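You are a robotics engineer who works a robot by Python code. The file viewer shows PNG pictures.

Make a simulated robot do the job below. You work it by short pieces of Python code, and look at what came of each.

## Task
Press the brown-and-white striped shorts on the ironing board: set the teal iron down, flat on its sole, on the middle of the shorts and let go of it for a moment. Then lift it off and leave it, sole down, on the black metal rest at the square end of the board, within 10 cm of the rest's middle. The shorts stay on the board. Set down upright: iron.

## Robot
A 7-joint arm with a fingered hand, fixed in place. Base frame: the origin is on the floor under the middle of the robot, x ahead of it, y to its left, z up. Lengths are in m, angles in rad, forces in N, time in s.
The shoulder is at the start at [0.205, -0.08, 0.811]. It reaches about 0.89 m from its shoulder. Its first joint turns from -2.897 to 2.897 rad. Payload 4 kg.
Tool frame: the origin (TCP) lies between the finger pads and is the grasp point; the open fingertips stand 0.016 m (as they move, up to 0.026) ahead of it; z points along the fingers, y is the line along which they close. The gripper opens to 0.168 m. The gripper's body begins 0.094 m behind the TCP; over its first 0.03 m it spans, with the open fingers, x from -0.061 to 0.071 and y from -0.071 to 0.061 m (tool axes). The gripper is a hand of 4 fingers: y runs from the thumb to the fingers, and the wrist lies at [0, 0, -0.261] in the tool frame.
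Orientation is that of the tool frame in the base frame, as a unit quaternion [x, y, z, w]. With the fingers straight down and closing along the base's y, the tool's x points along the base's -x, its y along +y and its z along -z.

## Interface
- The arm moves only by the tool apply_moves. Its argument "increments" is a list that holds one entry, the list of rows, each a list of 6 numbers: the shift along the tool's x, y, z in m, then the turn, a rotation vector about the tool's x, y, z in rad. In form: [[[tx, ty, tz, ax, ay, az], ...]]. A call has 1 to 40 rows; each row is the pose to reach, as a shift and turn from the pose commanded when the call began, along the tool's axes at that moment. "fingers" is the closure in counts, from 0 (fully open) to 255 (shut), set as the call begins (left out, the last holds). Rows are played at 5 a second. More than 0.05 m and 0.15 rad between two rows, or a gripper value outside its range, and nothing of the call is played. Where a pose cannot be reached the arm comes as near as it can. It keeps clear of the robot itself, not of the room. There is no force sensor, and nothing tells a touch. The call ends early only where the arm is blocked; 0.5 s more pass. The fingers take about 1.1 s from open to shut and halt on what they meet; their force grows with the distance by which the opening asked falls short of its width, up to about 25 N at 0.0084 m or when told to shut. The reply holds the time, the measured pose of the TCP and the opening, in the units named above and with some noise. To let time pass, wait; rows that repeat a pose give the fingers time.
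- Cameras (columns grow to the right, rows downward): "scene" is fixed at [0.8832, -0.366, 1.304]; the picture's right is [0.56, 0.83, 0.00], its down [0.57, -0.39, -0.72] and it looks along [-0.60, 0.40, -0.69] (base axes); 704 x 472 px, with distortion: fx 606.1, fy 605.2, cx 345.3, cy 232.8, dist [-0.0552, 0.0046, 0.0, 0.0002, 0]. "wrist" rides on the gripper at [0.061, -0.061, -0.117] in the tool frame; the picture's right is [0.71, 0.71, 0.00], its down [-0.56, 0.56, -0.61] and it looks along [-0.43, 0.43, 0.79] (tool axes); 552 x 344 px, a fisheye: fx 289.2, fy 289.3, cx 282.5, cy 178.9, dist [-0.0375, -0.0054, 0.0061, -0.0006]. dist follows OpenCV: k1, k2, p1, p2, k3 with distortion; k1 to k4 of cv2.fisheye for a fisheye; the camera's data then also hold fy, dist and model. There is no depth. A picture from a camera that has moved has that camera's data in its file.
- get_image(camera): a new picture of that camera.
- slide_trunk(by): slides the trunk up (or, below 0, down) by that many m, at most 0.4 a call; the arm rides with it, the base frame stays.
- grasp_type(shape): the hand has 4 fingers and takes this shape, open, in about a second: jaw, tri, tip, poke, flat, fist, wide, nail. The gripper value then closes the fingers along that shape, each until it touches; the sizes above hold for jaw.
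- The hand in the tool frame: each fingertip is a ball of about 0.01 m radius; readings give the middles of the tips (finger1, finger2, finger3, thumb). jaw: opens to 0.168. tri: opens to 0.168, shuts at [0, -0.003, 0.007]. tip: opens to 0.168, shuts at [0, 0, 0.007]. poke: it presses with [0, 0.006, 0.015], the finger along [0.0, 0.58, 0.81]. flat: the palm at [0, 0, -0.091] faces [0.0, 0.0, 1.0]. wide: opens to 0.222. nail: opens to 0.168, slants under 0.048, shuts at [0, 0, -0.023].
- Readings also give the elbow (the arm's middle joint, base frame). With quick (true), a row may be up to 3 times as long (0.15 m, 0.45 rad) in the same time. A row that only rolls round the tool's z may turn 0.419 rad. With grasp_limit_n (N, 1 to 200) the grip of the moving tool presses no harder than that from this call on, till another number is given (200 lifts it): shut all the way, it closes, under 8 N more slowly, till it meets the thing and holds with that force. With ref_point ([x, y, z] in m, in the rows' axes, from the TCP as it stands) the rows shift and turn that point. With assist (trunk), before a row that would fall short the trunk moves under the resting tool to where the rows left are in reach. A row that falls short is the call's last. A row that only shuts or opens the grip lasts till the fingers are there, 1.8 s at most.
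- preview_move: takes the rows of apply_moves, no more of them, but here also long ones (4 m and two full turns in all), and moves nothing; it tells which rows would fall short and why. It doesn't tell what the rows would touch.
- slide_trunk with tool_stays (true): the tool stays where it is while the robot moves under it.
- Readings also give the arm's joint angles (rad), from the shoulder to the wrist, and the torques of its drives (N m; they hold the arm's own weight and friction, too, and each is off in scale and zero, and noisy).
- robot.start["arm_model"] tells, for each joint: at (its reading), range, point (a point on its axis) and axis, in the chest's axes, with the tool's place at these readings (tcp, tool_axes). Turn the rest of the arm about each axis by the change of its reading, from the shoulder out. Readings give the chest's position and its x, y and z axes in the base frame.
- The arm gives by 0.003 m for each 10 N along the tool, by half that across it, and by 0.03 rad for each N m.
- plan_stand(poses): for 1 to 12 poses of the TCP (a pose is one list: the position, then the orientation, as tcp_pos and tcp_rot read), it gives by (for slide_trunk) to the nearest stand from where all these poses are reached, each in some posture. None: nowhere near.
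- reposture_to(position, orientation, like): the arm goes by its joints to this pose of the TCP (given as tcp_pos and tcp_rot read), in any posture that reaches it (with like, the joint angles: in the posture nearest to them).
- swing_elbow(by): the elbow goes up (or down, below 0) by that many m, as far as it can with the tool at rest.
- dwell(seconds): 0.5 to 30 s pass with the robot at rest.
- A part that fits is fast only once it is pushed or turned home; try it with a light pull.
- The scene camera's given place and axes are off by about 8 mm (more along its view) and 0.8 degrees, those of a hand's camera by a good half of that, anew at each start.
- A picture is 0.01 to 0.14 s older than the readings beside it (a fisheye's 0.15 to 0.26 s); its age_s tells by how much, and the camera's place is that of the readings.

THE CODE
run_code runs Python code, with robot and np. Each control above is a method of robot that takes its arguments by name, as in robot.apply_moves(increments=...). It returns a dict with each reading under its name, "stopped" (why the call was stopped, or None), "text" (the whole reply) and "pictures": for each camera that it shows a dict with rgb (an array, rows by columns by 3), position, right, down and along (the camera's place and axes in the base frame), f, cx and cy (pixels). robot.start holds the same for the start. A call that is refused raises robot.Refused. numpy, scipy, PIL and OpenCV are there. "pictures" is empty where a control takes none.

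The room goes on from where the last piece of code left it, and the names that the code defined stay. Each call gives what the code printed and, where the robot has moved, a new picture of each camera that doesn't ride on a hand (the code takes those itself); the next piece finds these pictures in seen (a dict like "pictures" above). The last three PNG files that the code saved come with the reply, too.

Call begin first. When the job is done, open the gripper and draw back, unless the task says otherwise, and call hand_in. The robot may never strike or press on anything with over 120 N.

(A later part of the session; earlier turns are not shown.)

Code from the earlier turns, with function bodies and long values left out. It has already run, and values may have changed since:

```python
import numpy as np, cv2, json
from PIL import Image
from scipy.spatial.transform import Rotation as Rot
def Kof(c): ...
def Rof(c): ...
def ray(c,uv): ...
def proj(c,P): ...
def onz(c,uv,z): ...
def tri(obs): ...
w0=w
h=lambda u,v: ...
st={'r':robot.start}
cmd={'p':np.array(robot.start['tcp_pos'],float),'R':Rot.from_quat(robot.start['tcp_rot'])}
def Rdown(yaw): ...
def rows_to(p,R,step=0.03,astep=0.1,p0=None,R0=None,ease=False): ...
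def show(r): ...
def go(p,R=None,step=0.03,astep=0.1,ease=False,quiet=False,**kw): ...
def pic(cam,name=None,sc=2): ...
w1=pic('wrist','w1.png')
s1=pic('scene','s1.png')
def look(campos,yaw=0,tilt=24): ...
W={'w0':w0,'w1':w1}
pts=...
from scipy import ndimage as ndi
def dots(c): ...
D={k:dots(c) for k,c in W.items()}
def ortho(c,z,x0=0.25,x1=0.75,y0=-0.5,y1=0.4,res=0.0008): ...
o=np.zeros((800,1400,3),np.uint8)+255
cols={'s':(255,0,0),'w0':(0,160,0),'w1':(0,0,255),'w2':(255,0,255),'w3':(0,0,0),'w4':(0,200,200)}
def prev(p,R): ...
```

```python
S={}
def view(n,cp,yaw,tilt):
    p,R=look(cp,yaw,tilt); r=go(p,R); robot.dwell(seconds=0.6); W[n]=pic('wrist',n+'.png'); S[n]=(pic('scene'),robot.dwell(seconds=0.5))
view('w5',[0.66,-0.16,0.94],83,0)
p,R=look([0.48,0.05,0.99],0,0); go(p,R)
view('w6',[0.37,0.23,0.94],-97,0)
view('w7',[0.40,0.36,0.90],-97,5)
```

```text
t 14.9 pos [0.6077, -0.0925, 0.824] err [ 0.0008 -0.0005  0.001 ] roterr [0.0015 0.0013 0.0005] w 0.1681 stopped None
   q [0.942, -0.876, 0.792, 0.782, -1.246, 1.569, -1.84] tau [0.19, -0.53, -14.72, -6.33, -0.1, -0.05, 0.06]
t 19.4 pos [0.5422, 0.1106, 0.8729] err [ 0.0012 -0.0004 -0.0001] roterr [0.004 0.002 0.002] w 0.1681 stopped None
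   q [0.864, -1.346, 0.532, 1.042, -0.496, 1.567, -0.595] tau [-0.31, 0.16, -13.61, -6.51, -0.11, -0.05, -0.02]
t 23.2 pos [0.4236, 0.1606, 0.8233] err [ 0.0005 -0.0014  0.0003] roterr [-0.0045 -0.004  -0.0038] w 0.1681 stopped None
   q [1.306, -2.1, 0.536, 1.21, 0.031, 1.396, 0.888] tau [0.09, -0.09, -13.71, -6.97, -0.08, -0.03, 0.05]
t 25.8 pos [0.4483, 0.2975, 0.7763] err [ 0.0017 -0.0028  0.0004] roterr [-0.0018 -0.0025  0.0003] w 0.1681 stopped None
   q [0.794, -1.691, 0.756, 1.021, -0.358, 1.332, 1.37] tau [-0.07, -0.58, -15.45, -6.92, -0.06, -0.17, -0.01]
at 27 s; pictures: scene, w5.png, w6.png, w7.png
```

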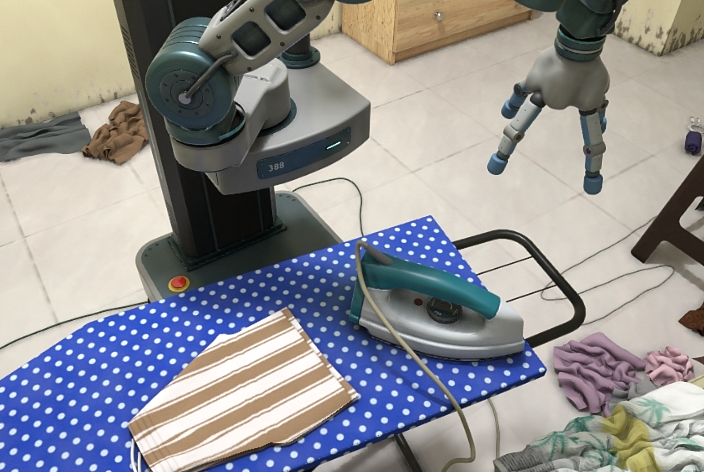

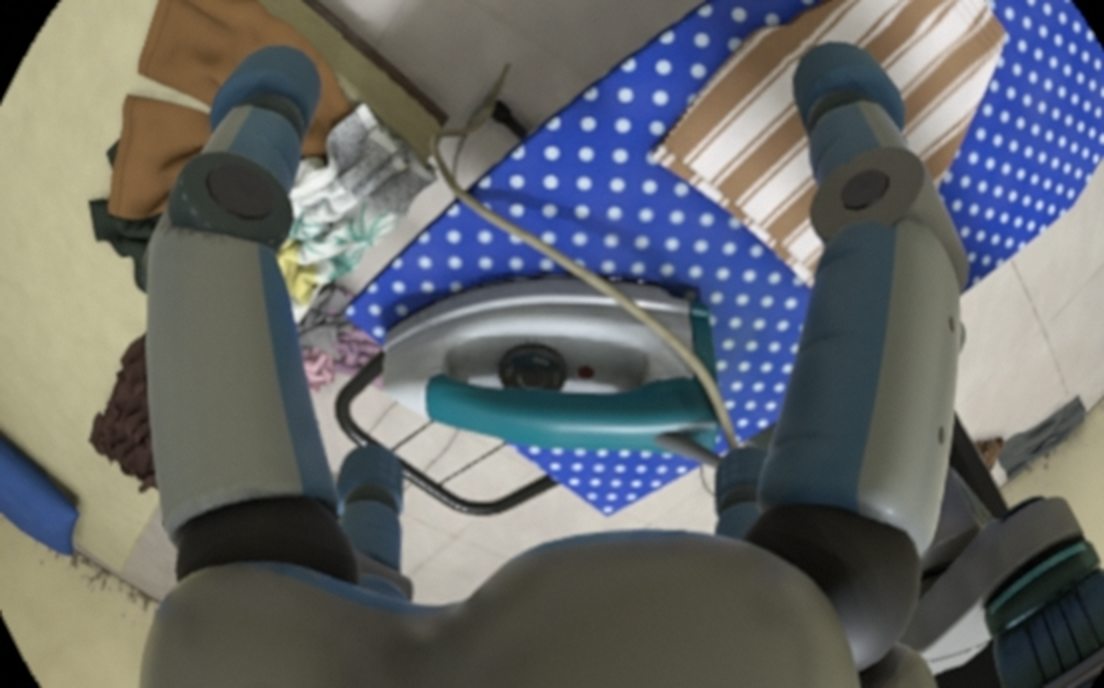

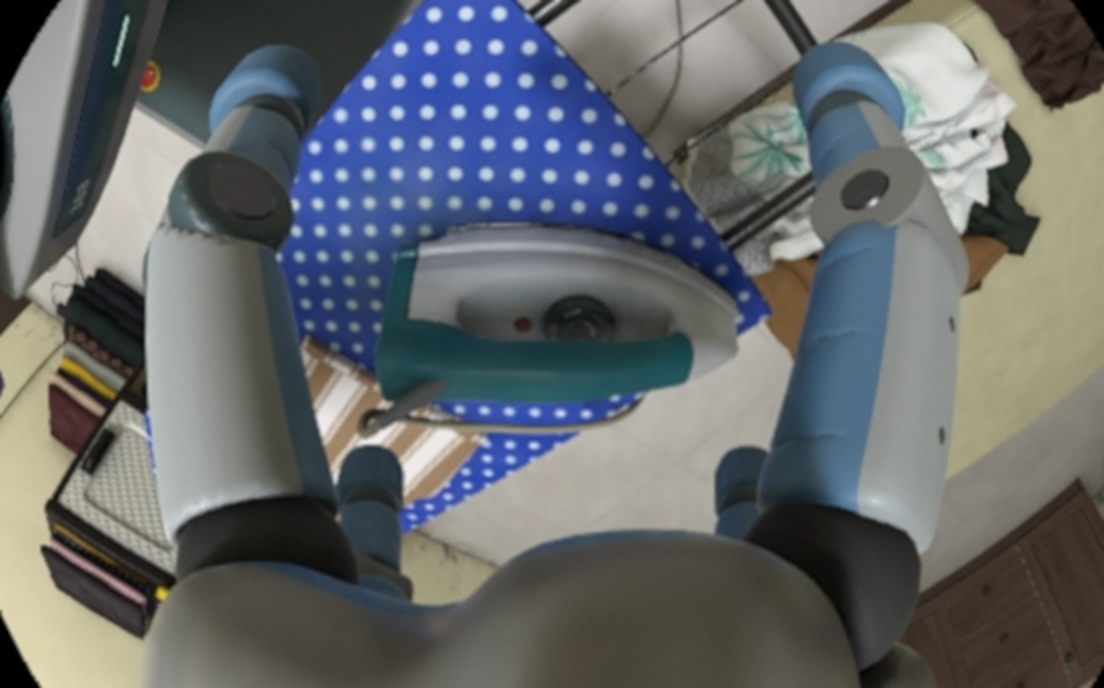

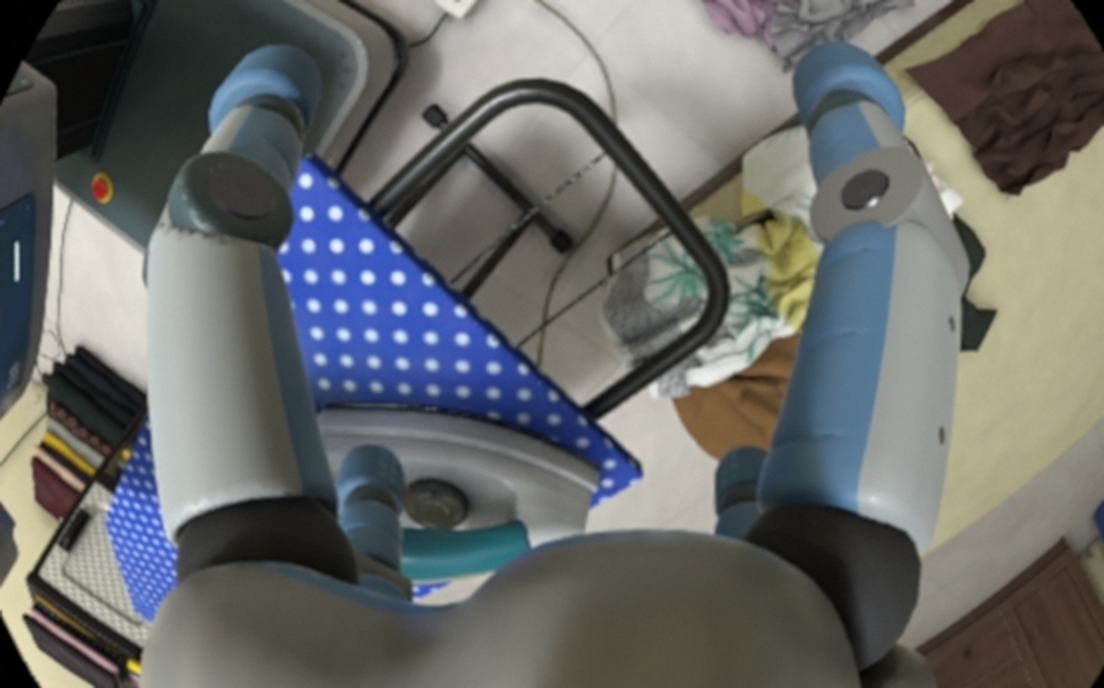

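```python
from scipy.optimize import least_squares
D={k:dots(c) for k,c in W.items()}
def adj(c,x):
    R=Rof(c); R2=R@Rot.from_rotvec(x[3:6]).as_matrix(); d=dict(c)
    d['position']=np.array(c['position'])+R@x[:3]; d['right'],d['down'],d['along']=R2.T; return d
def onzs(c,uvs,z):
    p=np.array(uvs,float).reshape(-1,1,2)
    n=(cv2.fisheye.undistortPoints if c['model']=='fisheye' else cv2.undistortPoints)(p,Kof(c),np.array(c['dist'],float))[:,0]
    d=np.c_[n,np.ones(len(n))]@Rof(c).T; return c['position']+d*((z-c['position'][2])/d[:,2])[:,None]
P3=onzs(W['w3'],D['w3'],0.578)[:,:2]
from scipy.spatial import cKDTree
dd,ii=cKDTree(P3).query(P3,2); v=P3[ii[:,1]]-P3; ang=np.arctan2(v[:,1],v[:,0])%(np.pi/2)
a0=np.median(ang); sp=np.median(dd[:,1]); print(np.degrees(a0),sp)
org=P3[np.argmin(np.linalg.norm(P3-[0.5,-0.08],axis=1))]
def latM(l): 
    return np.array([[l[2],l[3]],[l[4],l[5]]])
lat=np.r_[org,sp*np.cos(a0),sp*np.sin(a0),-sp*np.sin(a0),sp*np.cos(a0)]
def idx(P,l): 
    f=(P-l[:2])@np.linalg.inv(latM(l)); return np.round(f),np.linalg.norm(f-np.round(f),axis=1)
Pall=np.vstack([onzs(W[k],D[k],0.578)[:,:2] for k in ['w0','w1','w2','w3','w4']])
for rad in [0.06,0.1,0.15,0.25,0.4]:
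    m=np.linalg.norm(Pall-org,axis=1)<rad; I,e=idx(Pall[m],lat); g=e<0.25
    sol=np.linalg.lstsq(np.c_[np.ones(g.sum()),I[g]],Pall[m][g],rcond=None)[0]; lat=sol.ravel()
print(lat)
wk=[k for k in W if k!='s']
def cams(x):
    C={k:adj(adj(W[k],x[0:6]),x[19+6*i:25+6*i]) for i,k in enumerate(wk)}; C['s']=adj(W['s'],x[6:12]); return C
x=np.zeros(19+6*len(wk)); x[12]=0.578; x[13:19]=lat
def res(x,M,usept=True):
    C=cams(x); r=[]
    for k,(I,uv) in M.items():
        P=np.c_[x[13:15]+I@latM(x[13:19]),np.full(len(I),x[12])]; r.append((proj(C[k],P)-uv).ravel()/0.4)
    if usept:
        for n in ['A','B','C1','C2','C3','C4']:
            ob=[(C[k],h(u,v)) for k,u,v in pts[n]]; P,_=tri(ob)
            r+= [(proj(c,P)[0]-uv)/1.5 for c,uv in ob]
    r+=[x[0:3]/0.004,x[3:6]/0.008,x[6:9]/0.008,x[9:12]/0.014,(x[19:].reshape(-1,6)/np.array([.0007]*3+[.002]*3)).ravel()]
    return np.concatenate(r)
for it,keys in enumerate([['w0','w1','w2','w3','w4'],wk,wk,list(W),list(W)]):
    C=cams(x); M={}
    for k in keys:
        I,e=idx(onzs(C[k],D[k],x[12])[:,:2],x[13:19]); g=e<0.3; M[k]=(I[g],D[k][g])
    sol=least_squares(res,x,args=(M,),loss='soft_l1',x_scale=0.01); x=sol.x
    print({k:(len(M[k][0]),len(D[k])) for k in M}, np.median(abs(sol.fun))); print(x[:19])
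XC=x.copy(); C=cams(x)
for k,v in pts.items(): print(k,tri([(C[n],h(u,vv)) for n,u,vv in v]))
J=sol.jac; print('sd',np.sqrt(np.diag(np.linalg.inv(J.T@J)))[:19])
```

```text
34.805550931018196 0.020675304664261672
[ 0.4999 -0.0823  0.0174  0.0124 -0.0117  0.0179]
{'w0': (54, 60), 'w1': (44, 44), 'w2': (48, 52), 'w3': (109, 109), 'w4': (116, 116)} 1.0247137684020657
[-0.0006  0.0013 -0.0026  0.0154  0.001   0.      0.001   0.0013  0.0054
 -0.0078 -0.0031 -0.0049  0.575   0.4956 -0.0875  0.0177  0.0124 -0.0119
  0.0181]
{'w0': (54, 60), 'w1': (44, 44), 'w2': (52, 52), 'w3': (109, 109), 'w4': (116, 116), 'w5': (1, 63), 'w6': (0, 74), 'w7': (0, 36)} 1.056388241009003
[-0.0039  0.0011 -0.0022  0.0156  0.0002  0.0003  0.0006  0.0021  0.0038
 -0.0099 -0.0035 -0.0045  0.5747  0.4981 -0.0902  0.0177  0.0124 -0.0118
  0.0181]
{'w0': (54, 60), 'w1': (44, 44), 'w2': (52, 52), 'w3': (109, 109), 'w4': (116, 116), 'w5': (19, 63), 'w6': (1, 74), 'w7': (0, 36)} 1.070482560096174
[-0.0066 -0.0029 -0.0047  0.0118  0.0011  0.0036 -0.001   0.0025  0.0025
 -0.0097 -0.0051 -0.0025  0.5748  0.4968 -0.0937  0.0177  0.0124 -0.0118
  0.0181]
{'w0': (54, 60), 'w1': (44, 44), 'w2': (52, 52), 'w3': (109, 109), 'w4': (116, 116), 's': (178, 214), 'w5': (63, 63), 'w6': (72, 74), 'w7': (36, 36)} 1.0688735200911026
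[-0.0065 -0.0008 -0.0083  0.0182 -0.      0.0025  0.0134  0.0147  0.0069
  0.0021 -0.0218  0.0016  0.5786  0.4958 -0.0945  0.0177  0.0123 -0.0118
  0.0181]
{'w0': (54, 60), 'w1': (44, 44), 'w2': (52, 52), 'w3': (109, 109), 'w4': (116, 116), 's': (214, 214), 'w5': (63, 63), 'w6': (74, 74), 'w7': (36, 36)} 1.0485220788500982
[-0.0063 -0.0012 -0.0081  0.0177 -0.0002  0.0016  0.0199  0.0176  0.008
  0.0047 -0.029   0.0023  0.5783  0.4958 -0.0946  0.0177  0.0123 -0.0118
  0.0181]
A (array([0.6451, 0.1261, 0.5718]), [0.0038, 0.0075, 0.0029, 0.0048, 0.0026])
B (array([0.3125, 0.1916, 0.5784]), [0.0038, 0.0016, 0.0015, 0.0011, 0.0006])
C1 (array([ 0.5402, -0.1164,  0.5789]), [0.0015, 0.0018, 0.0022, 0.001])
C2 (array([ 0.3571, -0.1245,  0.5857]), [0.0016, 0.0016, 0.0011])
C3 (array([ 0.3443, -0.2276,  0.5795]), [0.0014, 0.0014])
C4 (array([ 0.414 , -0.3893,  0.5854]), [0.0014, 0.0014])
J1 (array([0.4651, 0.2949, 0.5434]), [0.0041, 0.0034, 0.0028])
J2 (array([0.5334, 0.2824, 0.5418]), [0.0052, 0.0021, 0.0043])
sd [0.0013 0.0017 0.0028 0.0023 0.0026 0.0033 0.0024 0.0025 0.0035 0.0014
 0.0029 0.0024 0.003  0.0009 0.0011 0.0001 0.0001 0.0001 0.0001]
at 27 s; pictures: none, as the robot has not moved
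```

```python
pts['A']+=[('w5',346,315),('w6',771,316),('w7',640,468)]
pts['B']+=[('w5',608,516),('w7',312,155)]
pts['C1']+=[('w5',652,157)]
pts['C2']+=[('w6',303,336)]
x=np.zeros(19+6*len(wk)); x[12]=0.578; x[13:19]=lat
def res0(x):
    C=cams(x); r=[]
    for n in ['A','B','C1','C2','C3','C4']:
        ob=[(C[k],h(u,v)) for k,u,v in pts[n]]; P,_=tri(ob)
        r+= [(proj(c,P)[0]-uv)/1.0 for c,uv in ob]
    r+=[x[0:3]/0.004,x[3:6]/0.008,x[6:9]/0.008,x[9:12]/0.014,(x[19:].reshape(-1,6)/np.array([.0007]*3+[.002]*3)).ravel(),x[12:19]-np.r_[0.578,lat]]
    return np.concatenate(r)
x=least_squares(res0,x,x_scale=0.01,loss='soft_l1').x; print(x[:19]); C=cams(x)
for k,v in pts.items(): print(k,tri([(C[n],h(u,vv)) for n,u,vv in v]))
o=np.zeros((800,1400,3),np.uint8)+255
cols.update(w5=(255,128,0),w6=(128,128,128),w7=(128,0,255))
for k in D:
    for P in onzs(C[k],D[k],0.578): cv2.circle(o,(int((P[1]+0.55)*1800),int((P[0]-0.25)*1800)),2,cols[k],-1)
Image.fromarray(o).save('dots.png')
```

```text
[-0.0002  0.0017 -0.0011 -0.0015  0.0026 -0.0005  0.0025 -0.0012  0.0081
 -0.0122  0.0034 -0.0139  0.578   0.4999 -0.0823  0.0174  0.0124 -0.0117
  0.0179]
A (array([0.649 , 0.1404, 0.574 ]), [0.0015, 0.0061, 0.0021, 0.0019, 0.0018, 0.001, 0.0036, 0.0041])
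B (array([0.3172, 0.2071, 0.5745]), [0.002, 0.0011, 0.0004, 0.0008, 0.0012, 0.001, 0.0039])
C1 (array([ 0.5443, -0.1029,  0.579 ]), [0.0008, 0.0011, 0.0003, 0.0001, 0.0004])
C2 (array([ 0.3609, -0.1107,  0.5809]), [0.0005, 0.001, 0.0005, 0.0011])
C3 (array([ 0.3512, -0.215 ,  0.5805]), [0.0012, 0.0012])
C4 (array([ 0.4186, -0.3756,  0.5838]), [0.0005, 0.0005])
J1 (array([0.4707, 0.3093, 0.5473]), [0.0007, 0.0011, 0.0014])
J2 (array([0.5385, 0.2972, 0.5457]), [0.0003, 0.001, 0.0009])
at 27 s; pictures: dots.png
```

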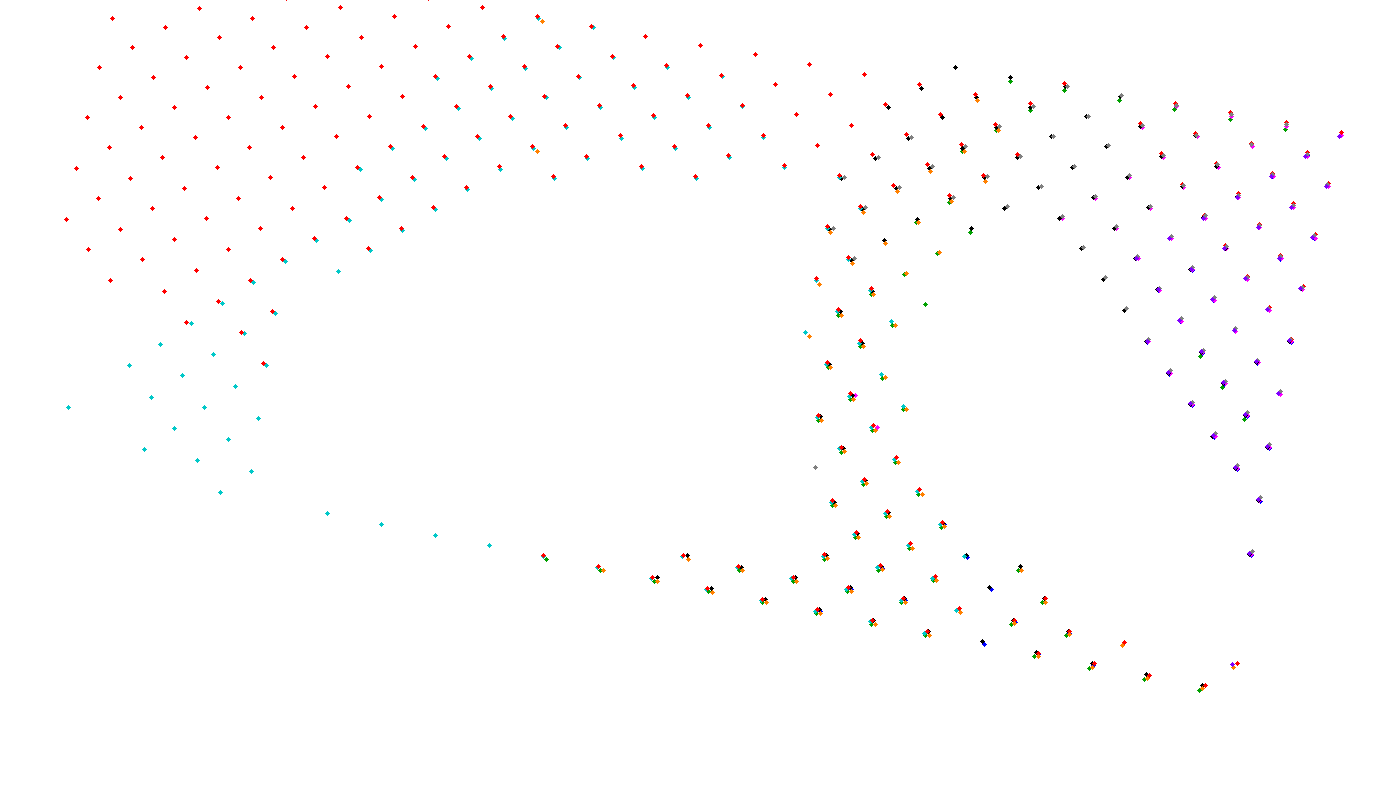

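```python
C=cams(x)
allk=[];allP=[];alluv=[]
for k in D:
    P=onzs(C[k],D[k],0.578)[:,:2]; allk+=[k]*len(P); allP.append(P); alluv.append(D[k])
allk=np.array(allk);allP=np.vstack(allP);alluv=np.vstack(alluv)
from scipy.cluster.hierarchy import fclusterdata
cl=fclusterdata(allP,0.005,'distance')-1; cnt=np.bincount(cl); keep=cnt[cl]>1
def res2(x):
    C=cams(x); P=np.zeros((len(cl),2))
    for k in D: P[allk==k]=onzs(C[k],D[k],x[12])[:,:2]
    m=np.stack([np.bincount(cl,P[:,i]) for i in (0,1)],1)/cnt[:,None]
    r=[((P-m[cl])[keep]/0.0004).ravel()]
    r+=[x[0:3]/0.004,x[3:6]/0.008,x[6:9]/0.008,x[9:12]/0.014,(x[19:].reshape(-1,6)/np.array([.0007]*3+[.002]*3)).ravel(),x[13:19]-lat]
    return np.concatenate(r)
sol=least_squares(res2,x,x_scale=0.01,loss='soft_l1'); x=sol.x; XC=x.copy(); C=cams(x)
print(x[:13],np.median(abs(sol.fun))); J=sol.jac; print('sd',np.sqrt(np.diag(np.linalg.inv(J.T@J)))[:13])
for k,v in pts.items(): print(k,tri([(C[n],h(u,vv)) for n,u,vv in v]))
def cw(c): return adj(c,XC[0:6])
def cs(c): return adj(c,XC[6:12])
ip={'led':[('s',837,604),('w0',715,229),('w5',586,372),('w6',523,324)],
'dial':[('s',889,612),('w5',532,370),('w6',579,322),('w7',436,506)],
'boot base':[('s',783,526),('w3',610,190),('w5',657,437),('w6',445,387),('w0',771,210)],
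'cord top':[('s',720,486),('w3',611,96),('w6',368,424),('w0',803,137)],
'nose top':[('s',1046,643),('w3',560,472),('w6',736,352),('w1',451,222)],
}
IP={}
for k,v in ip.items(): 
    IP[k],e=tri([(C[n],h(u,vv)) for n,u,vv in v]); print(k,IP[k],e)
```

```text
[ 0.0032  0.0031 -0.0048 -0.0013 -0.0029 -0.0014  0.0059  0.0034  0.009
 -0.0066  0.0015 -0.01    0.5795] 0.09559968913997775
sd [0.0007 0.0011 0.0018 0.0012 0.0016 0.0021 0.0015 0.0016 0.0024 0.0008
 0.0018 0.0017 0.002 ]
A (array([0.6494, 0.1408, 0.5761]), [0.0029, 0.0084, 0.0028, 0.0026, 0.0023, 0.0003, 0.0049, 0.0043])
B (array([0.3161, 0.2082, 0.5755]), [0.0006, 0.0006, 0.0008, 0.0011, 0.0003, 0.0024, 0.0042])
C1 (array([ 0.5438, -0.1028,  0.5809]), [0.0017, 0.0018, 0.001, 0.0012, 0.0021])
C2 (array([ 0.3611, -0.1103,  0.5844]), [0.002, 0.0011, 0.0005, 0.0017])
C3 (array([ 0.3502, -0.2134,  0.5801]), [0.0016, 0.0016])
C4 (array([ 0.4184, -0.3743,  0.5852]), [0.0003, 0.0003])
J1 (array([0.4709, 0.3106, 0.5468]), [0.0006, 0.0012, 0.0014])
J2 (array([0.5391, 0.2981, 0.5454]), [0.0007, 0.001, 0.0014])
led [0.4873 0.0364 0.6257] [0.0009, 0.0023, 0.0011, 0.0011]
dial [0.5163 0.0605 0.6275] [0.0024, 0.0028, 0.0025, 0.0024]
boot base [0.4516 0.0111 0.6912] [0.0003, 0.0009, 0.0015, 0.001, 0.0006]
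cord top [ 0.4196 -0.0214  0.7189] [0.0017, 0.0012, 0.0029, 0.0024]
nose top [0.6031 0.1221 0.6478] [0.0013, 0.0021, 0.0013, 0.0013]
at 27 s; pictures: none, as the robot has not moved
```

```python
from PIL import ImageDraw
ya=np.radians(36.5); U=np.array([np.cos(ya),np.sin(ya),0]); V=np.array([-np.sin(ya),np.cos(ya),0]); Z=np.array([0,0,1.])
O=np.array([0.5165,0.059,0])
def plane(c,o,a,b,ar,br,res=0.0003,grid=0.02):
    A=np.arange(ar[0],ar[1],res); B=np.arange(br[1],br[0],-res)
    AA,BB=np.meshgrid(A,B); P=o+AA.reshape(-1,1)*a+BB.reshape(-1,1)*b
    uv=proj(c,P).reshape(AA.shape+(2,)).astype(np.float32)
    im=Image.fromarray(cv2.remap(c['rgb'],uv[...,0],uv[...,1],cv2.INTER_CUBIC)); d=ImageDraw.Draw(im,'RGBA')
    for g in np.arange(np.ceil(ar[0]/grid)*grid,ar[1],grid):
        X=(g-ar[0])/res; d.line([(X,0),(X,im.height)],fill=(255,255,0,90)); d.text((X+2,2),'%.2f'%g,fill=(255,0,0,255))
    for g in np.arange(np.ceil(br[0]/grid)*grid,br[1],grid):
        Y=(br[1]-g)/res; d.line([(0,Y),(im.width,Y)],fill=(255,255,0,90)); d.text((2,Y+1),'%.2f'%g,fill=(255,0,0,255))
    return np.array(im)
Image.fromarray(np.vstack([plane(C[k],O,U,Z,(-0.17,0.15),(0.6,0.75)) for k in ['s','w6']])).save('a.png')
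Image.fromarray(np.vstack([plane(C['w3'],O+Z*z,U,V,(-0.17,0.15),(-0.08,0.08)) for z in [0.675,0.595]])).save('b.png')
Image.fromarray(np.vstack([plane(C[k],O,U,Z,(-0.17,0.15),(0.6,0.75)) for k in ['w5','w7']])).save('c.png')
for k in ['s','w3','w5','w6','w7']: print(k,(C[k]['position']-O)@np.stack([U,V,Z],1))
```

```text
s [ 0.0461 -0.5539  1.2953]
w3 [-0.0615 -0.0193  1.0068]
w5 [-0.0178 -0.2636  0.946 ]
w6 [-0.0133  0.2239  0.9463]
w7 [0.0866 0.3093 0.9057]
at 27 s; pictures: a.png, b.png, c.png
```

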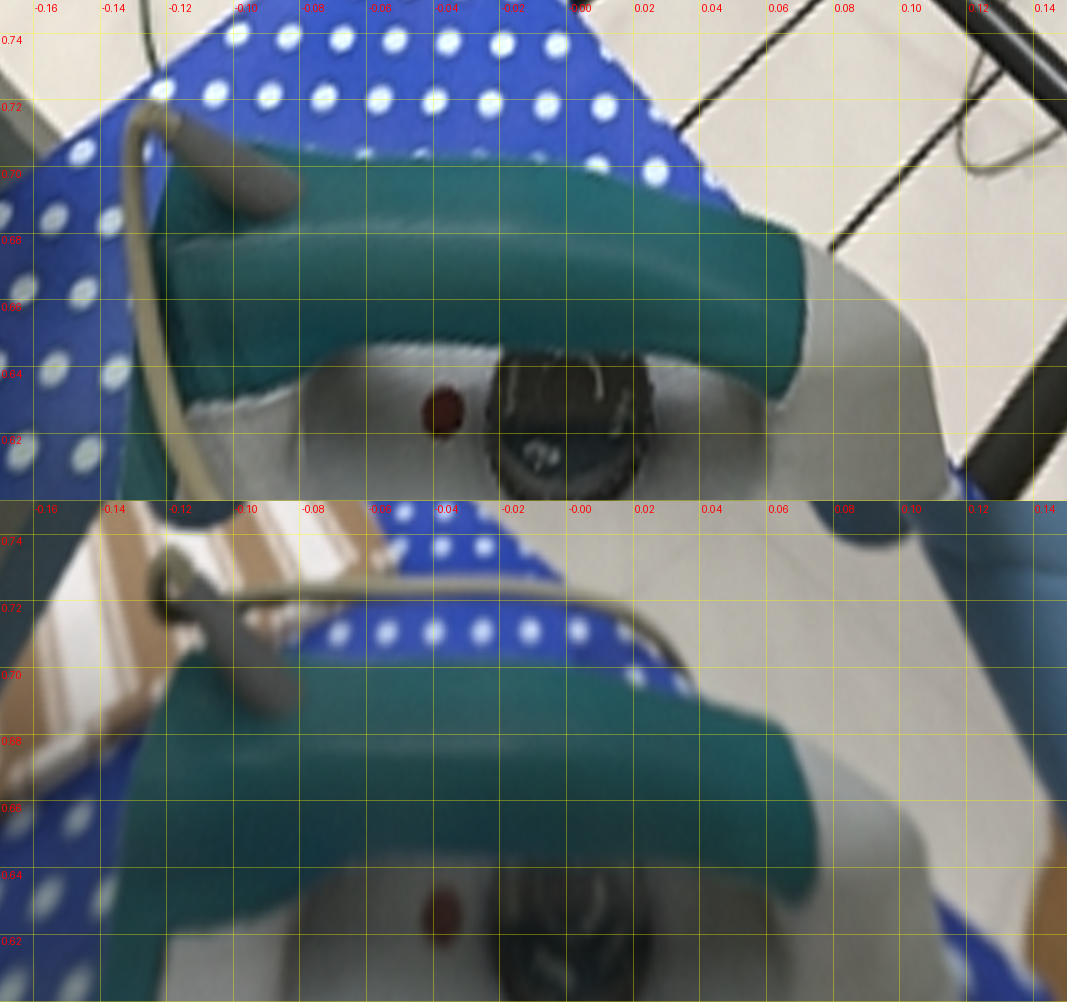

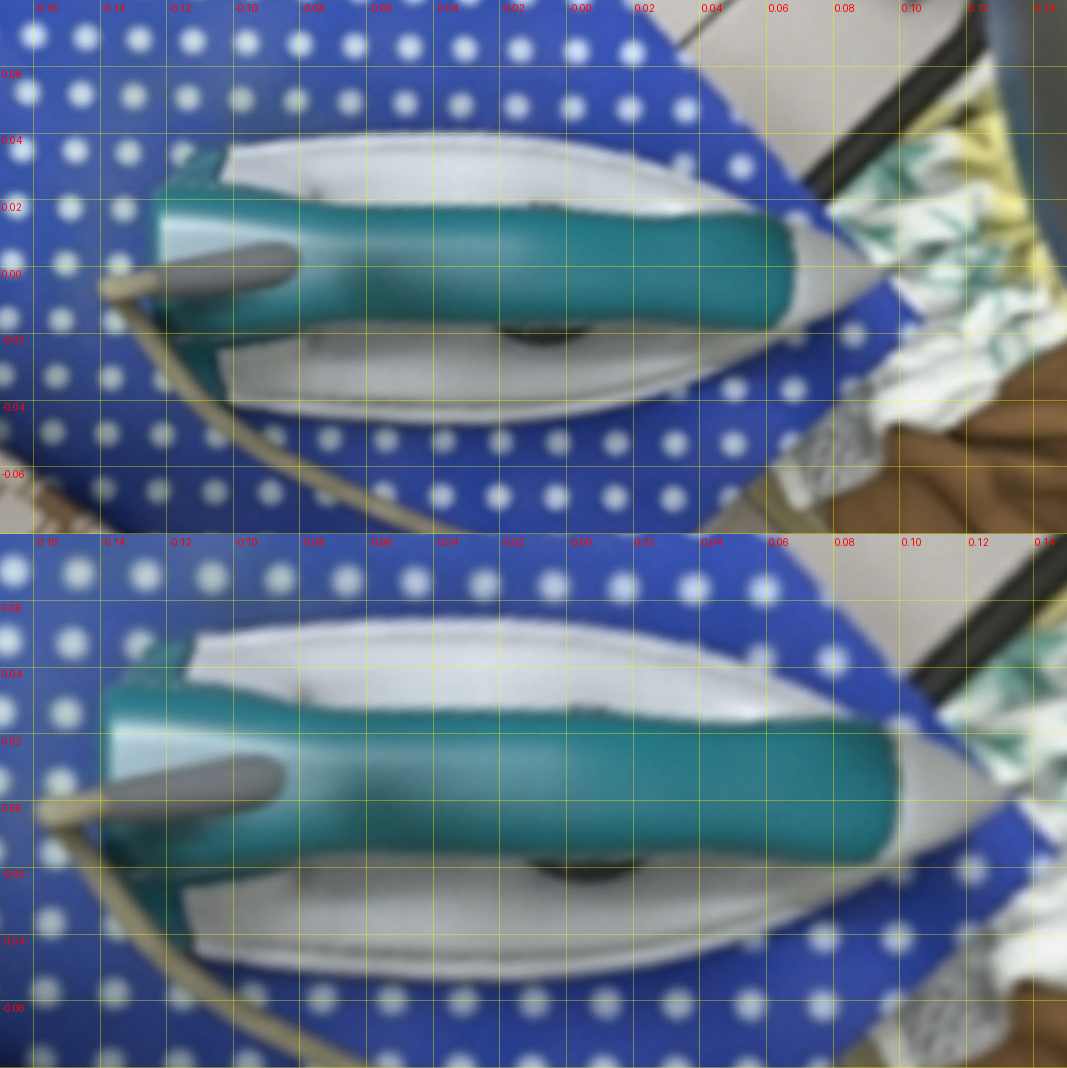

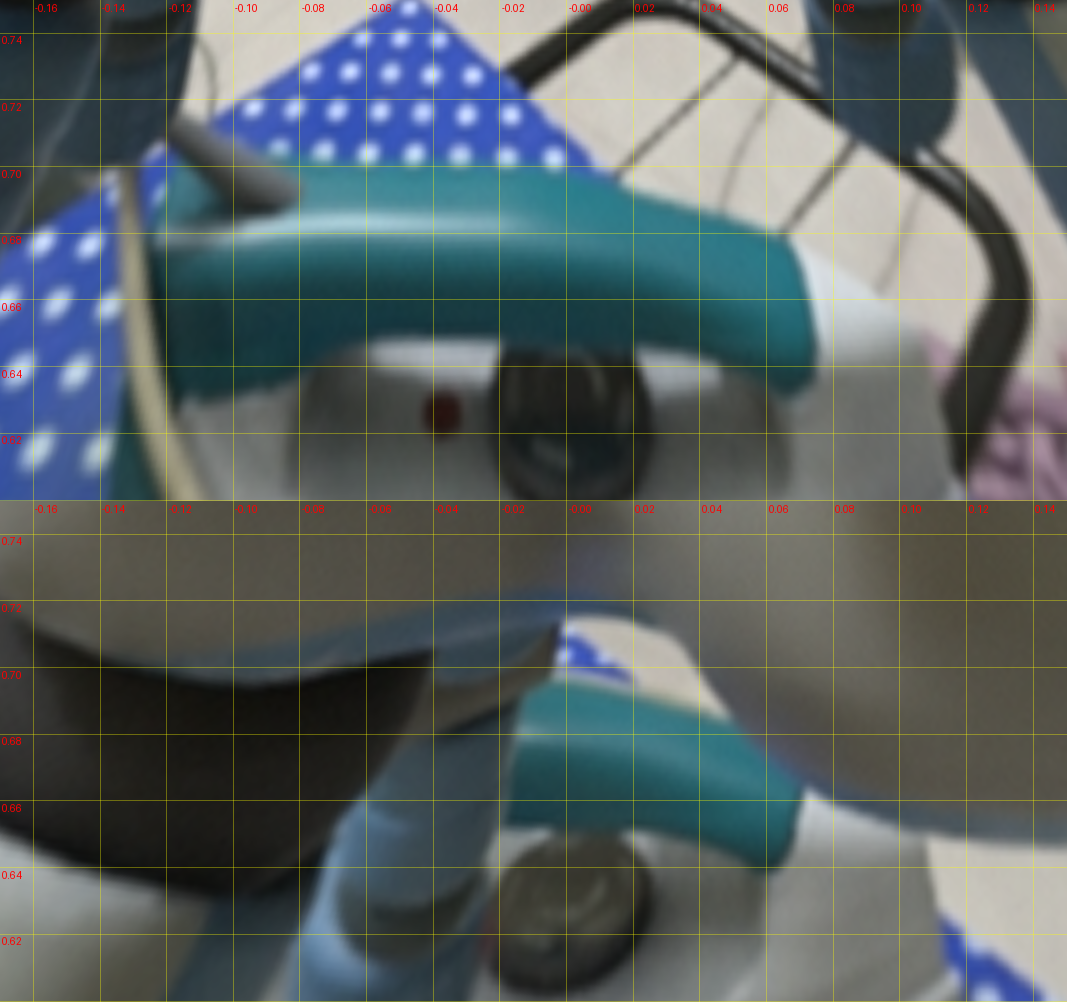

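```python
A_=np.array([0.6494,0.1408,0]);B_=np.array([0.3161,0.2082,0])
E=(A_-B_)/np.linalg.norm(A_-B_); N=np.array([-E[1],E[0],0]); M0=(A_+B_)/2
print(E,N,M0,np.degrees(np.arctan2(E[1],E[0])))
ims=[plane(C[k],M0+Z*0.548,E,N,(-0.16,0.16),(-0.03,0.19),res=0.0005) for k in ['s','w1','w2','w7','w5','w6']]
Image.fromarray(np.vstack([np.hstack(ims[0:2]),np.hstack(ims[2:4]),np.hstack(ims[4:6])])).save('a.png')
for k in ['s','w1','w2','w7','w5','w6']: print(k,(C[k]['position']-M0)@np.stack([E,N,Z],1))
```

```text
[ 0.9802 -0.1982  0.    ] [0.1982 0.9802 0.    ] [0.4828 0.1745 0.    ] -11.432196769781052
s [ 0.4981 -0.4434  1.2953]
w1 [-0.0433 -0.1266  1.0443]
w2 [-0.0339  0.0018  1.0039]
w7 [-0.1156  0.1651  0.9057]
w5 [ 0.2397 -0.2963  0.946 ]
w6 [-0.1191  0.0337  0.9463]
at 27 s; pictures: a.png
```

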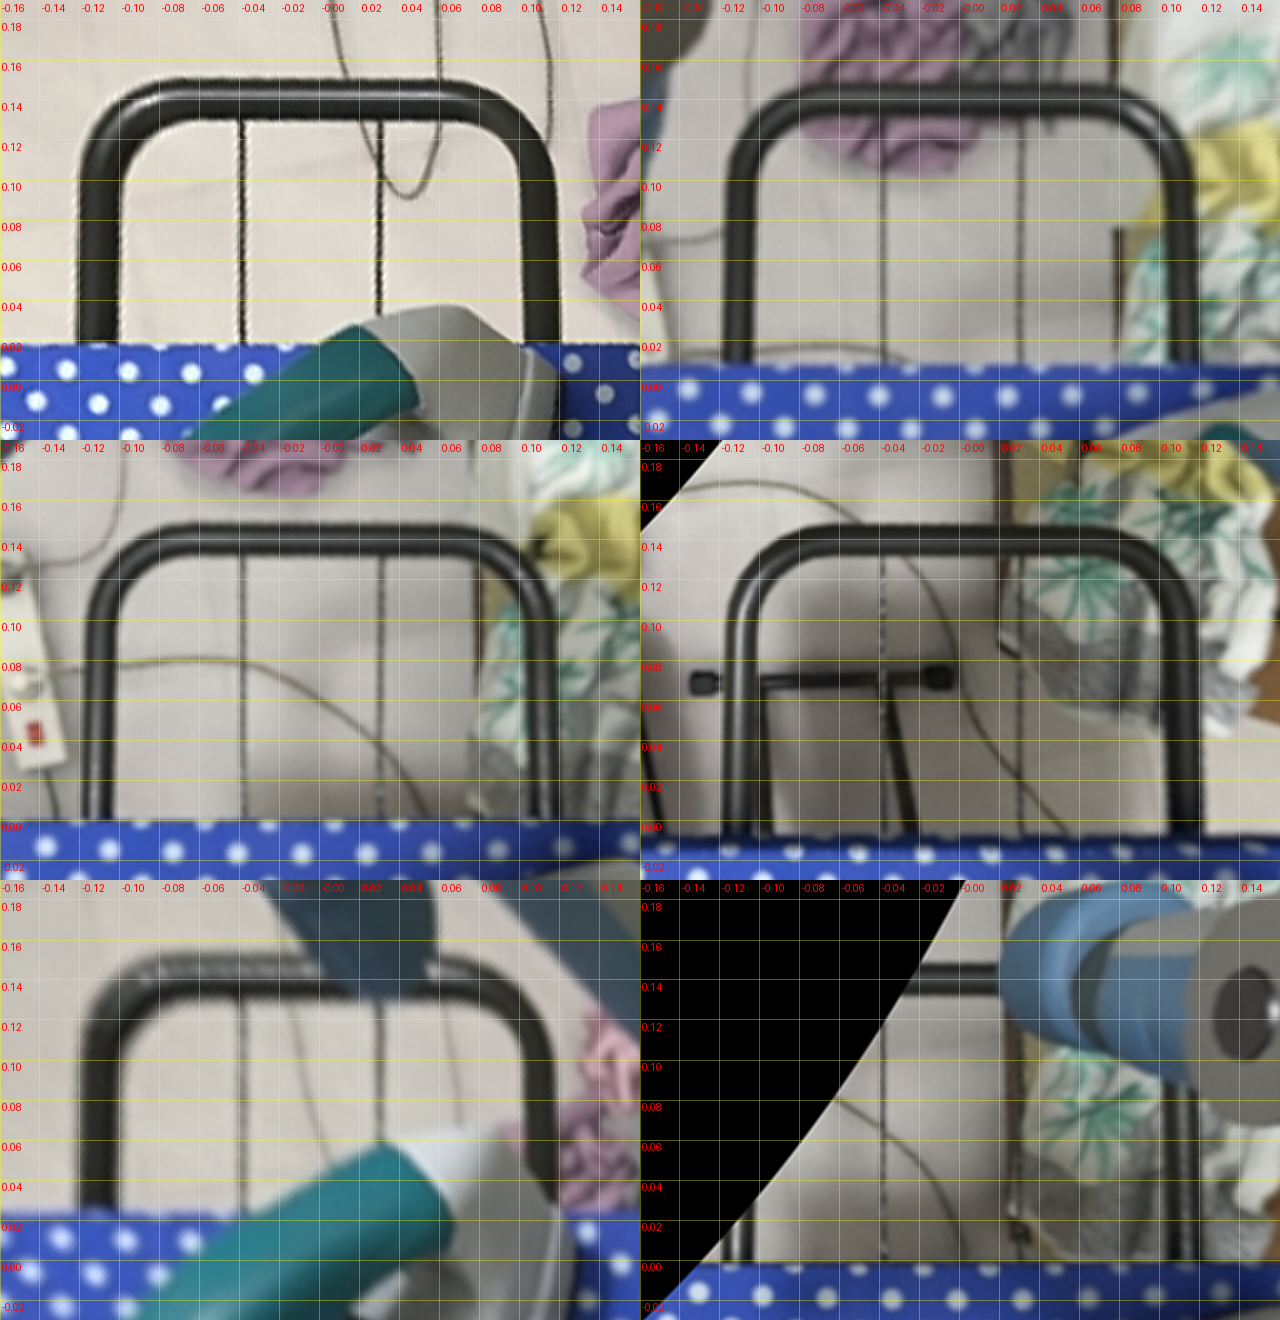

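```python
go([0.45,0.25,0.86],Rdown(-80))
G=O+U*(-0.02)+V*0.0005
PSI=-8.5
go([G[0],G[1],0.82],Rdown(PSI))
def grip(c,n=7,**kw):
    r=robot.apply_moves(increments=[[[0.]*6]*n],fingers=c,**kw); st['r']=r
    print(c,'t',r['t'],'w',r['width'],r['fingertips'],r['stopped']); return r
ims=[]
for c in [100,165,200]:
    grip(c,4); sc=pic('scene'); ims.append(cv2.resize(sc['rgb'][40:300,330:560],None,fx=2.4,fy=2.4,interpolation=cv2.INTER_CUBIC))
Image.fromarray(np.hstack(ims)).save('a.png')
grip(105,4); w=pic('wrist','w.png')
```

```text
t 28.2 pos [0.453, 0.2515, 0.8596] err [ 0.003   0.0015 -0.0004] roterr [ 0.0043 -0.001  -0.0004] w 0.1681 stopped None
   q [0.803, -1.662, 0.618, 0.955, -0.433, 1.567, 1.119] tau [-0.05, -0.48, -13.89, -6.97, -0.09, -0.07, -0.01]
t 31.2 pos [0.5032, 0.049, 0.8202] err [0.0031 0.0015 0.0002] roterr [0.0043 0.0037 0.0002] w 0.1681 stopped None
   q [1.326, -1.648, 0.784, 0.791, -1.211, 1.566, 0.11] tau [0.21, -0.41, -15.1, -6.49, 0.01, 0.15, 0.06]
100 t 33.5 w 0.1009 [[0.06, 0.0, 0.0073], [0.0003, 0.0608, 0.0067], [-0.0593, 0.0, 0.0064], [-0.0001, -0.0615, 0.006]] None
165 t 35.3 w 0.0577 [[0.0394, -0.0001, 0.0068], [-0.0005, 0.0396, 0.0076], [-0.0392, 0.0001, 0.0075], [0.0005, -0.0394, 0.0071]] None
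200 t 37.0 w 0.0362 [[0.0274, -0.0005, 0.0072], [0.0001, 0.0274, 0.0067], [-0.0269, 0.0001, 0.0068], [0.0002, -0.027, 0.0061]] None
105 t 38.6 w 0.0985 [[0.0584, 0.0007, 0.0074], [0.0001, 0.0595, 0.007], [-0.058, 0.0, 0.007], [-0.0001, -0.059, 0.0069]] None
at 39 s; pictures: scene, a.png, w.png
```

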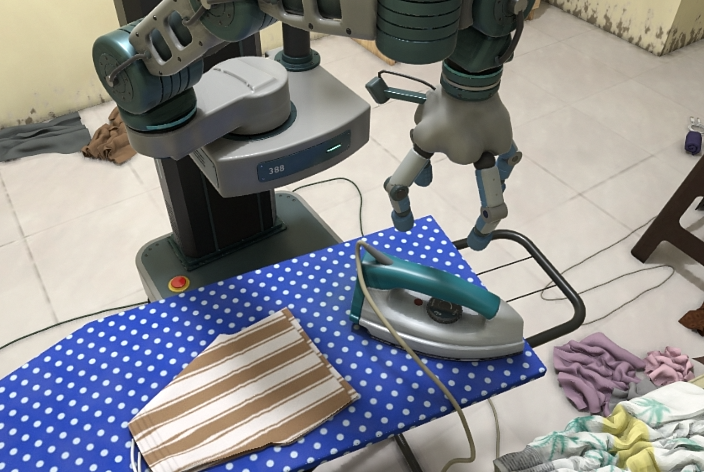

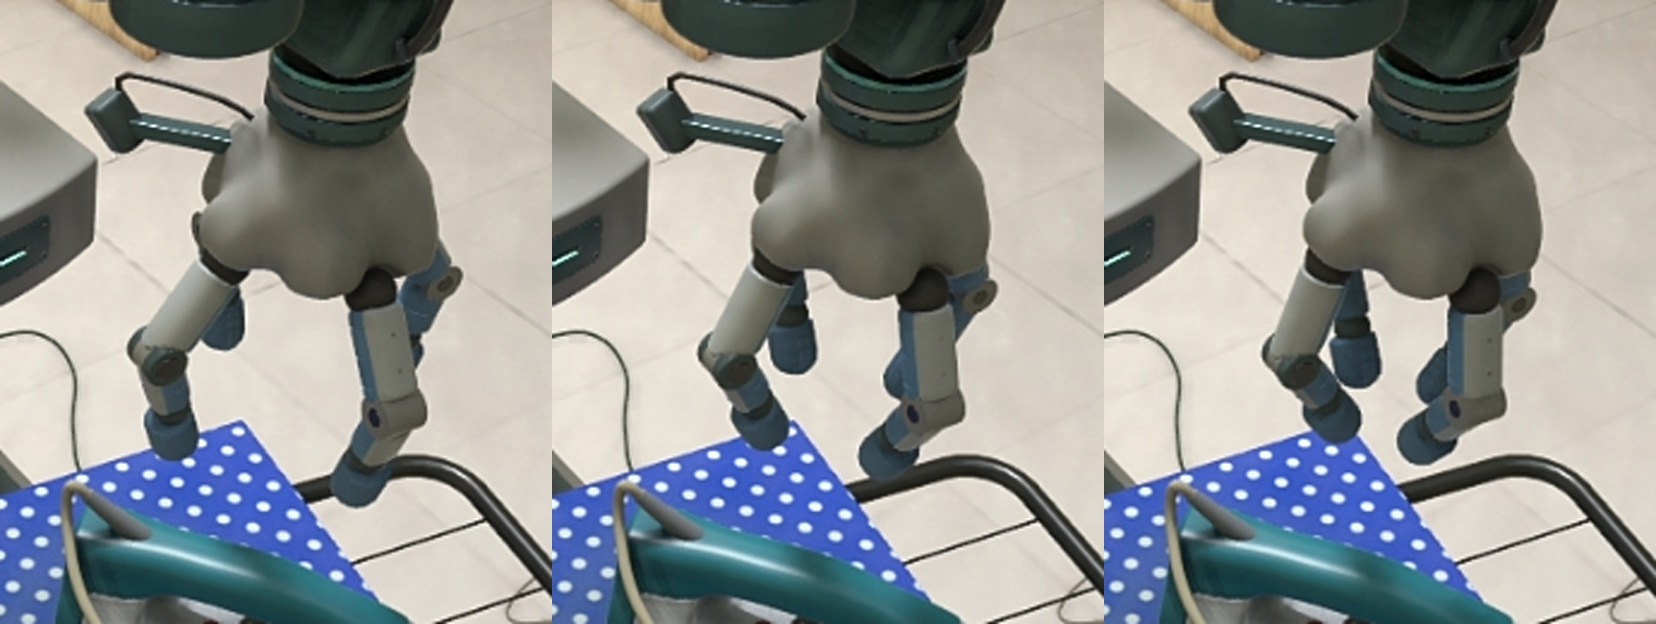

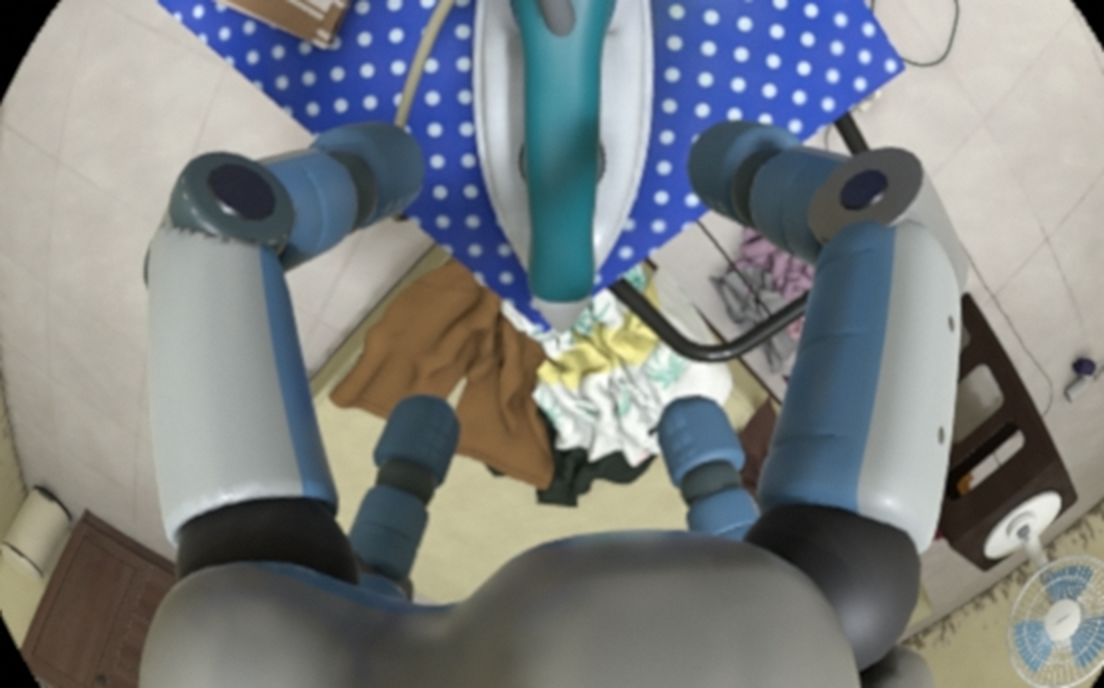

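```python
poly=np.array([onz(C['w4'],h(*uv),0.582) for uv in [(612,418),(776,249),(693,163),(693,136),(475,51),(388,140),(498,316)]]); print(poly)
m=cv2.moments((poly[:,:2]*1000).astype(np.float32)); SC=np.array([m['m10'],m['m01']])/m['m00']/1000; print('centroid',SC,'box',(poly.min(0)+poly.max(0))/2)
RC=M0+N*0.07; print('rest',RC)
def absrows(L):
    return [list(map(float,np.r_[cmd['R'].inv().apply(np.array(p)-cmd['p']),(cmd['R'].inv()*R).as_rotvec()])) for p,R in L]
L=[([G[0],G[1],0.672],Rdown(PSI)),([G[0],G[1],0.75],Rdown(PSI)),([0.456,-0.24,0.75],Rdown(45)),([0.456,-0.24,0.675],Rdown(45)),([0.456,-0.24,0.75],Rdown(45)),([0.48,0.0,0.75],Rdown(0)),([0.48,0.245,0.75],Rdown(-56.4)),([0.48,0.245,0.645],Rdown(-56.4))]
print(robot.preview_move(increments=[absrows(L)])['text'])
go([G[0]-0.002,G[1]-0.001,0.725],step=0.02,ease=True)
w=pic('wrist','w.png'); sc=pic('scene')
Image.fromarray(plane(cw(w),O+Z*0.675,U,V,(-0.12,0.13),(-0.08,0.08))).save('a.png')
def tipsw(r):
    return np.array(r['tcp_pos'])+Rot.from_quat(r['tcp_rot']).apply(np.array(r['fingertips']))
print((tipsw(st['r'])-O)@np.stack([U,V,Z],1))
```

```text
[[ 0.544  -0.1019  0.582 ]
 [ 0.3608 -0.1091  0.582 ]
 [ 0.3649 -0.2004  0.582 ]
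 [ 0.3502 -0.215   0.582 ]
 [ 0.4179 -0.3757  0.582 ]
 [ 0.5116 -0.3752  0.582 ]
 [ 0.5488 -0.2198  0.582 ]]
centroid [ 0.4559 -0.2278] box [ 0.4495 -0.2388  0.582 ]
rest [0.4966 0.2431 0.    ]
every row is in reach
fingertips at the last pose, as now bent (base frame): [[0.449, 0.294, 0.638], [0.531, 0.278, 0.638], [0.514, 0.196, 0.638], [0.432, 0.212, 0.638]]
t 40.5 pos [0.4996, 0.0463, 0.7239] err [ 0.0015 -0.0002 -0.0011] roterr [ 0.0023  0.0038 -0.0038] w 0.0984 stopped None
   q [1.655, -1.951, 1.196, 0.377, -1.204, 1.567, 0.08] tau [0.26, 0.23, -17.45, -6.11, -0.05, 0.06, 0.0]
[[-0.0618  0.0418  0.7167]
 [ 0.021   0.0419  0.717 ]
 [ 0.0197 -0.0413  0.7167]
 [-0.063  -0.0418  0.7169]]
at 41 s; pictures: scene, w.png, a.png
```

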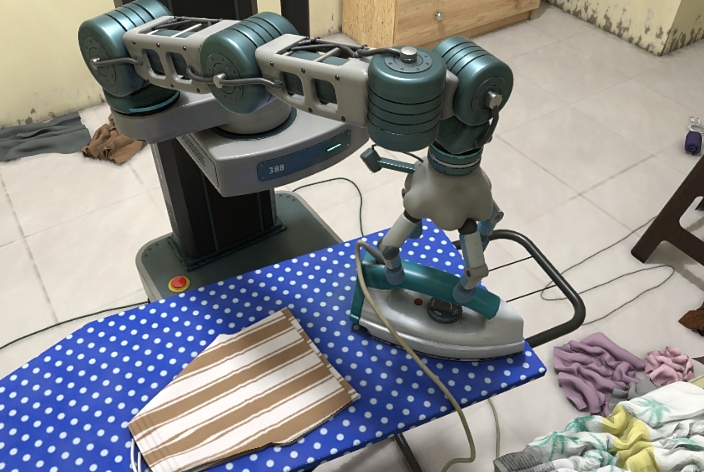

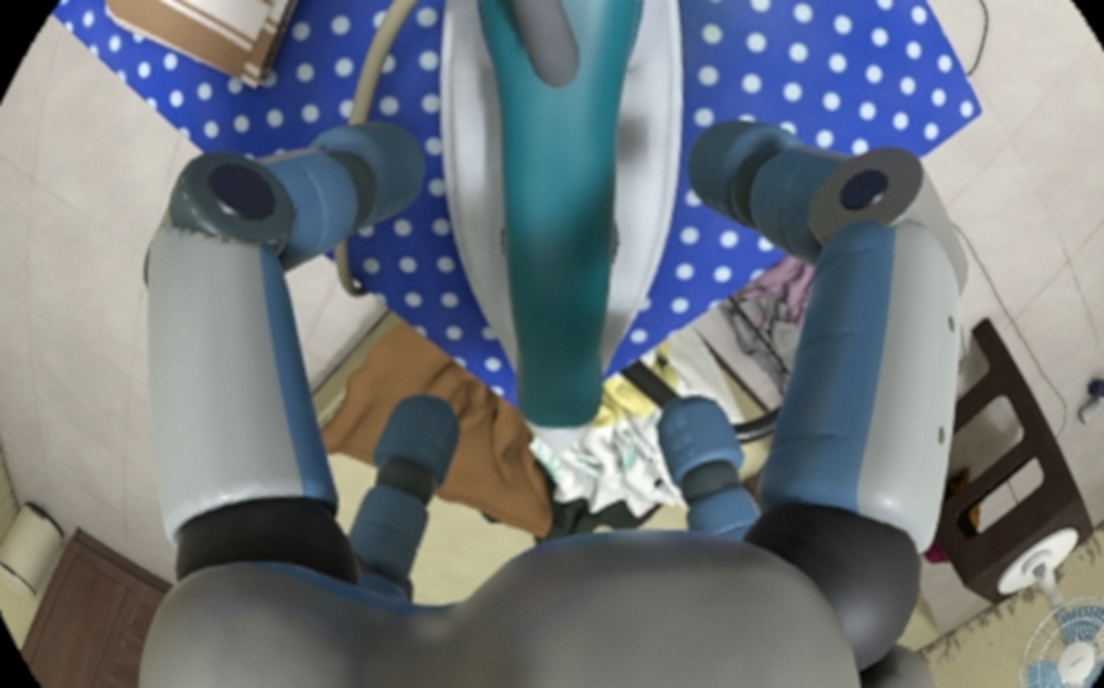

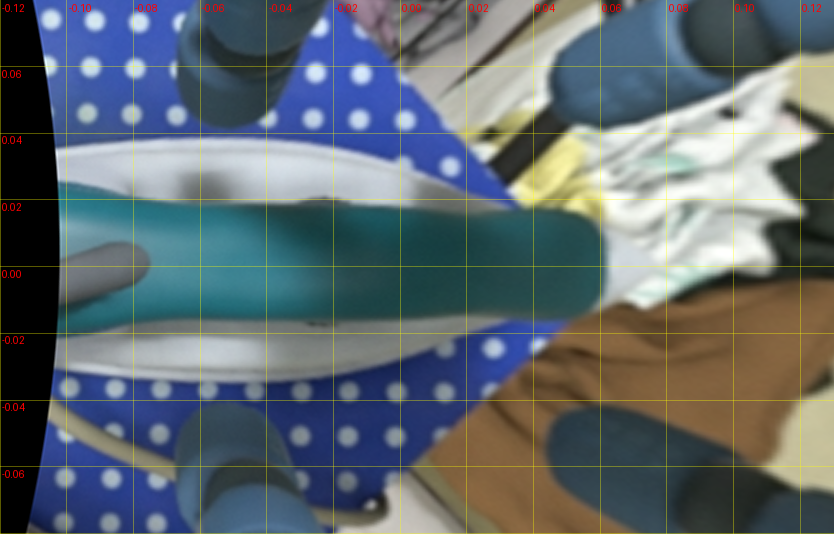

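```python
go([G[0],G[1],0.85])
r=robot.reposture_to(position=[float(G[0]),float(G[1]),0.85],orientation=list(map(float,Rdown(PSI).as_quat())),like=[0.3,-0.65,-0.05,1.9,0.0,1.28,-1.1])
print(r['text']); show(r)
go([G[0],G[1],0.725],step=0.02,ease=True)
print((tipsw(st['r'])-O)@np.stack([U,V,Z],1))
w=pic('wrist','w.png')
```

```text
t 41.9 pos [0.5002, 0.0492, 0.8512] err [0.0001 0.0017 0.0012] roterr [ 0.0043  0.0037 -0.0038] w 0.0984 stopped None
   q [1.257, -1.595, 0.637, 0.937, -1.03, 1.566, -0.051] tau [-0.43, 0.23, -14.2, -6.12, 0.05, 0.14, -0.05]
t: 44.0
tcp_pos: [0.5002, 0.0476, 0.8504]
tcp_rot: [0.075, 0.997, 0.002, 0.001]
width: 0.0984
shape: jaw
fingertips: [[0.0584, 0.0007, 0.0074], [0.0001, 0.0595, 0.007], [-0.058, 0.0, 0.007], [-0.0001, -0.059, 0.0069]]
joint angles: [0.335, -0.679, -0.08, 1.916, -0.007, 1.304, -1.07]
joint torques: [-0.44, -0.46, -6.68, -7.08, 0.05, 0.12, -0.02]
elbow: [0.2303, -0.0511, 1.1522]
trunk travel left (down, up): [-0.37, 0.22]
chest position: [0.0006, -0.0014, 0.8859]
chest axes: [[1.0, 0.0, -0.0001], [0.0, 1.0, -0.0002], [0.0001, 0.0002, 1.0]]
t 44.0 pos [0.5002, 0.0476, 0.8504] err [0.0001 0.0001 0.0004] roterr [ 0.0038 -0.0023 -0.0018] w 0.0984 stopped None
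   q [0.335, -0.679, -0.08, 1.916, -0.007, 1.304, -1.07] tau [-0.44, -0.46, -6.68, -7.08, 0.05, 0.12, -0.02]
t 46.4 pos [0.5025, 0.0482, 0.723] err [ 0.0024  0.0007 -0.002 ] roterr [ 0.002  -0.0001 -0.0018] w 0.0984 stopped None
   q [0.351, -0.7, 0.106, 2.173, -0.002, 0.862, -1.07] tau [-0.38, -0.49, -8.45, -5.57, 0.07, -0.06, 0.07]
[[-0.0584  0.0415  0.7156]
 [ 0.0244  0.0417  0.7161]
 [ 0.0233 -0.0414  0.716 ]
 [-0.0594 -0.0421  0.716 ]]
at 46 s; pictures: scene, w.png
```

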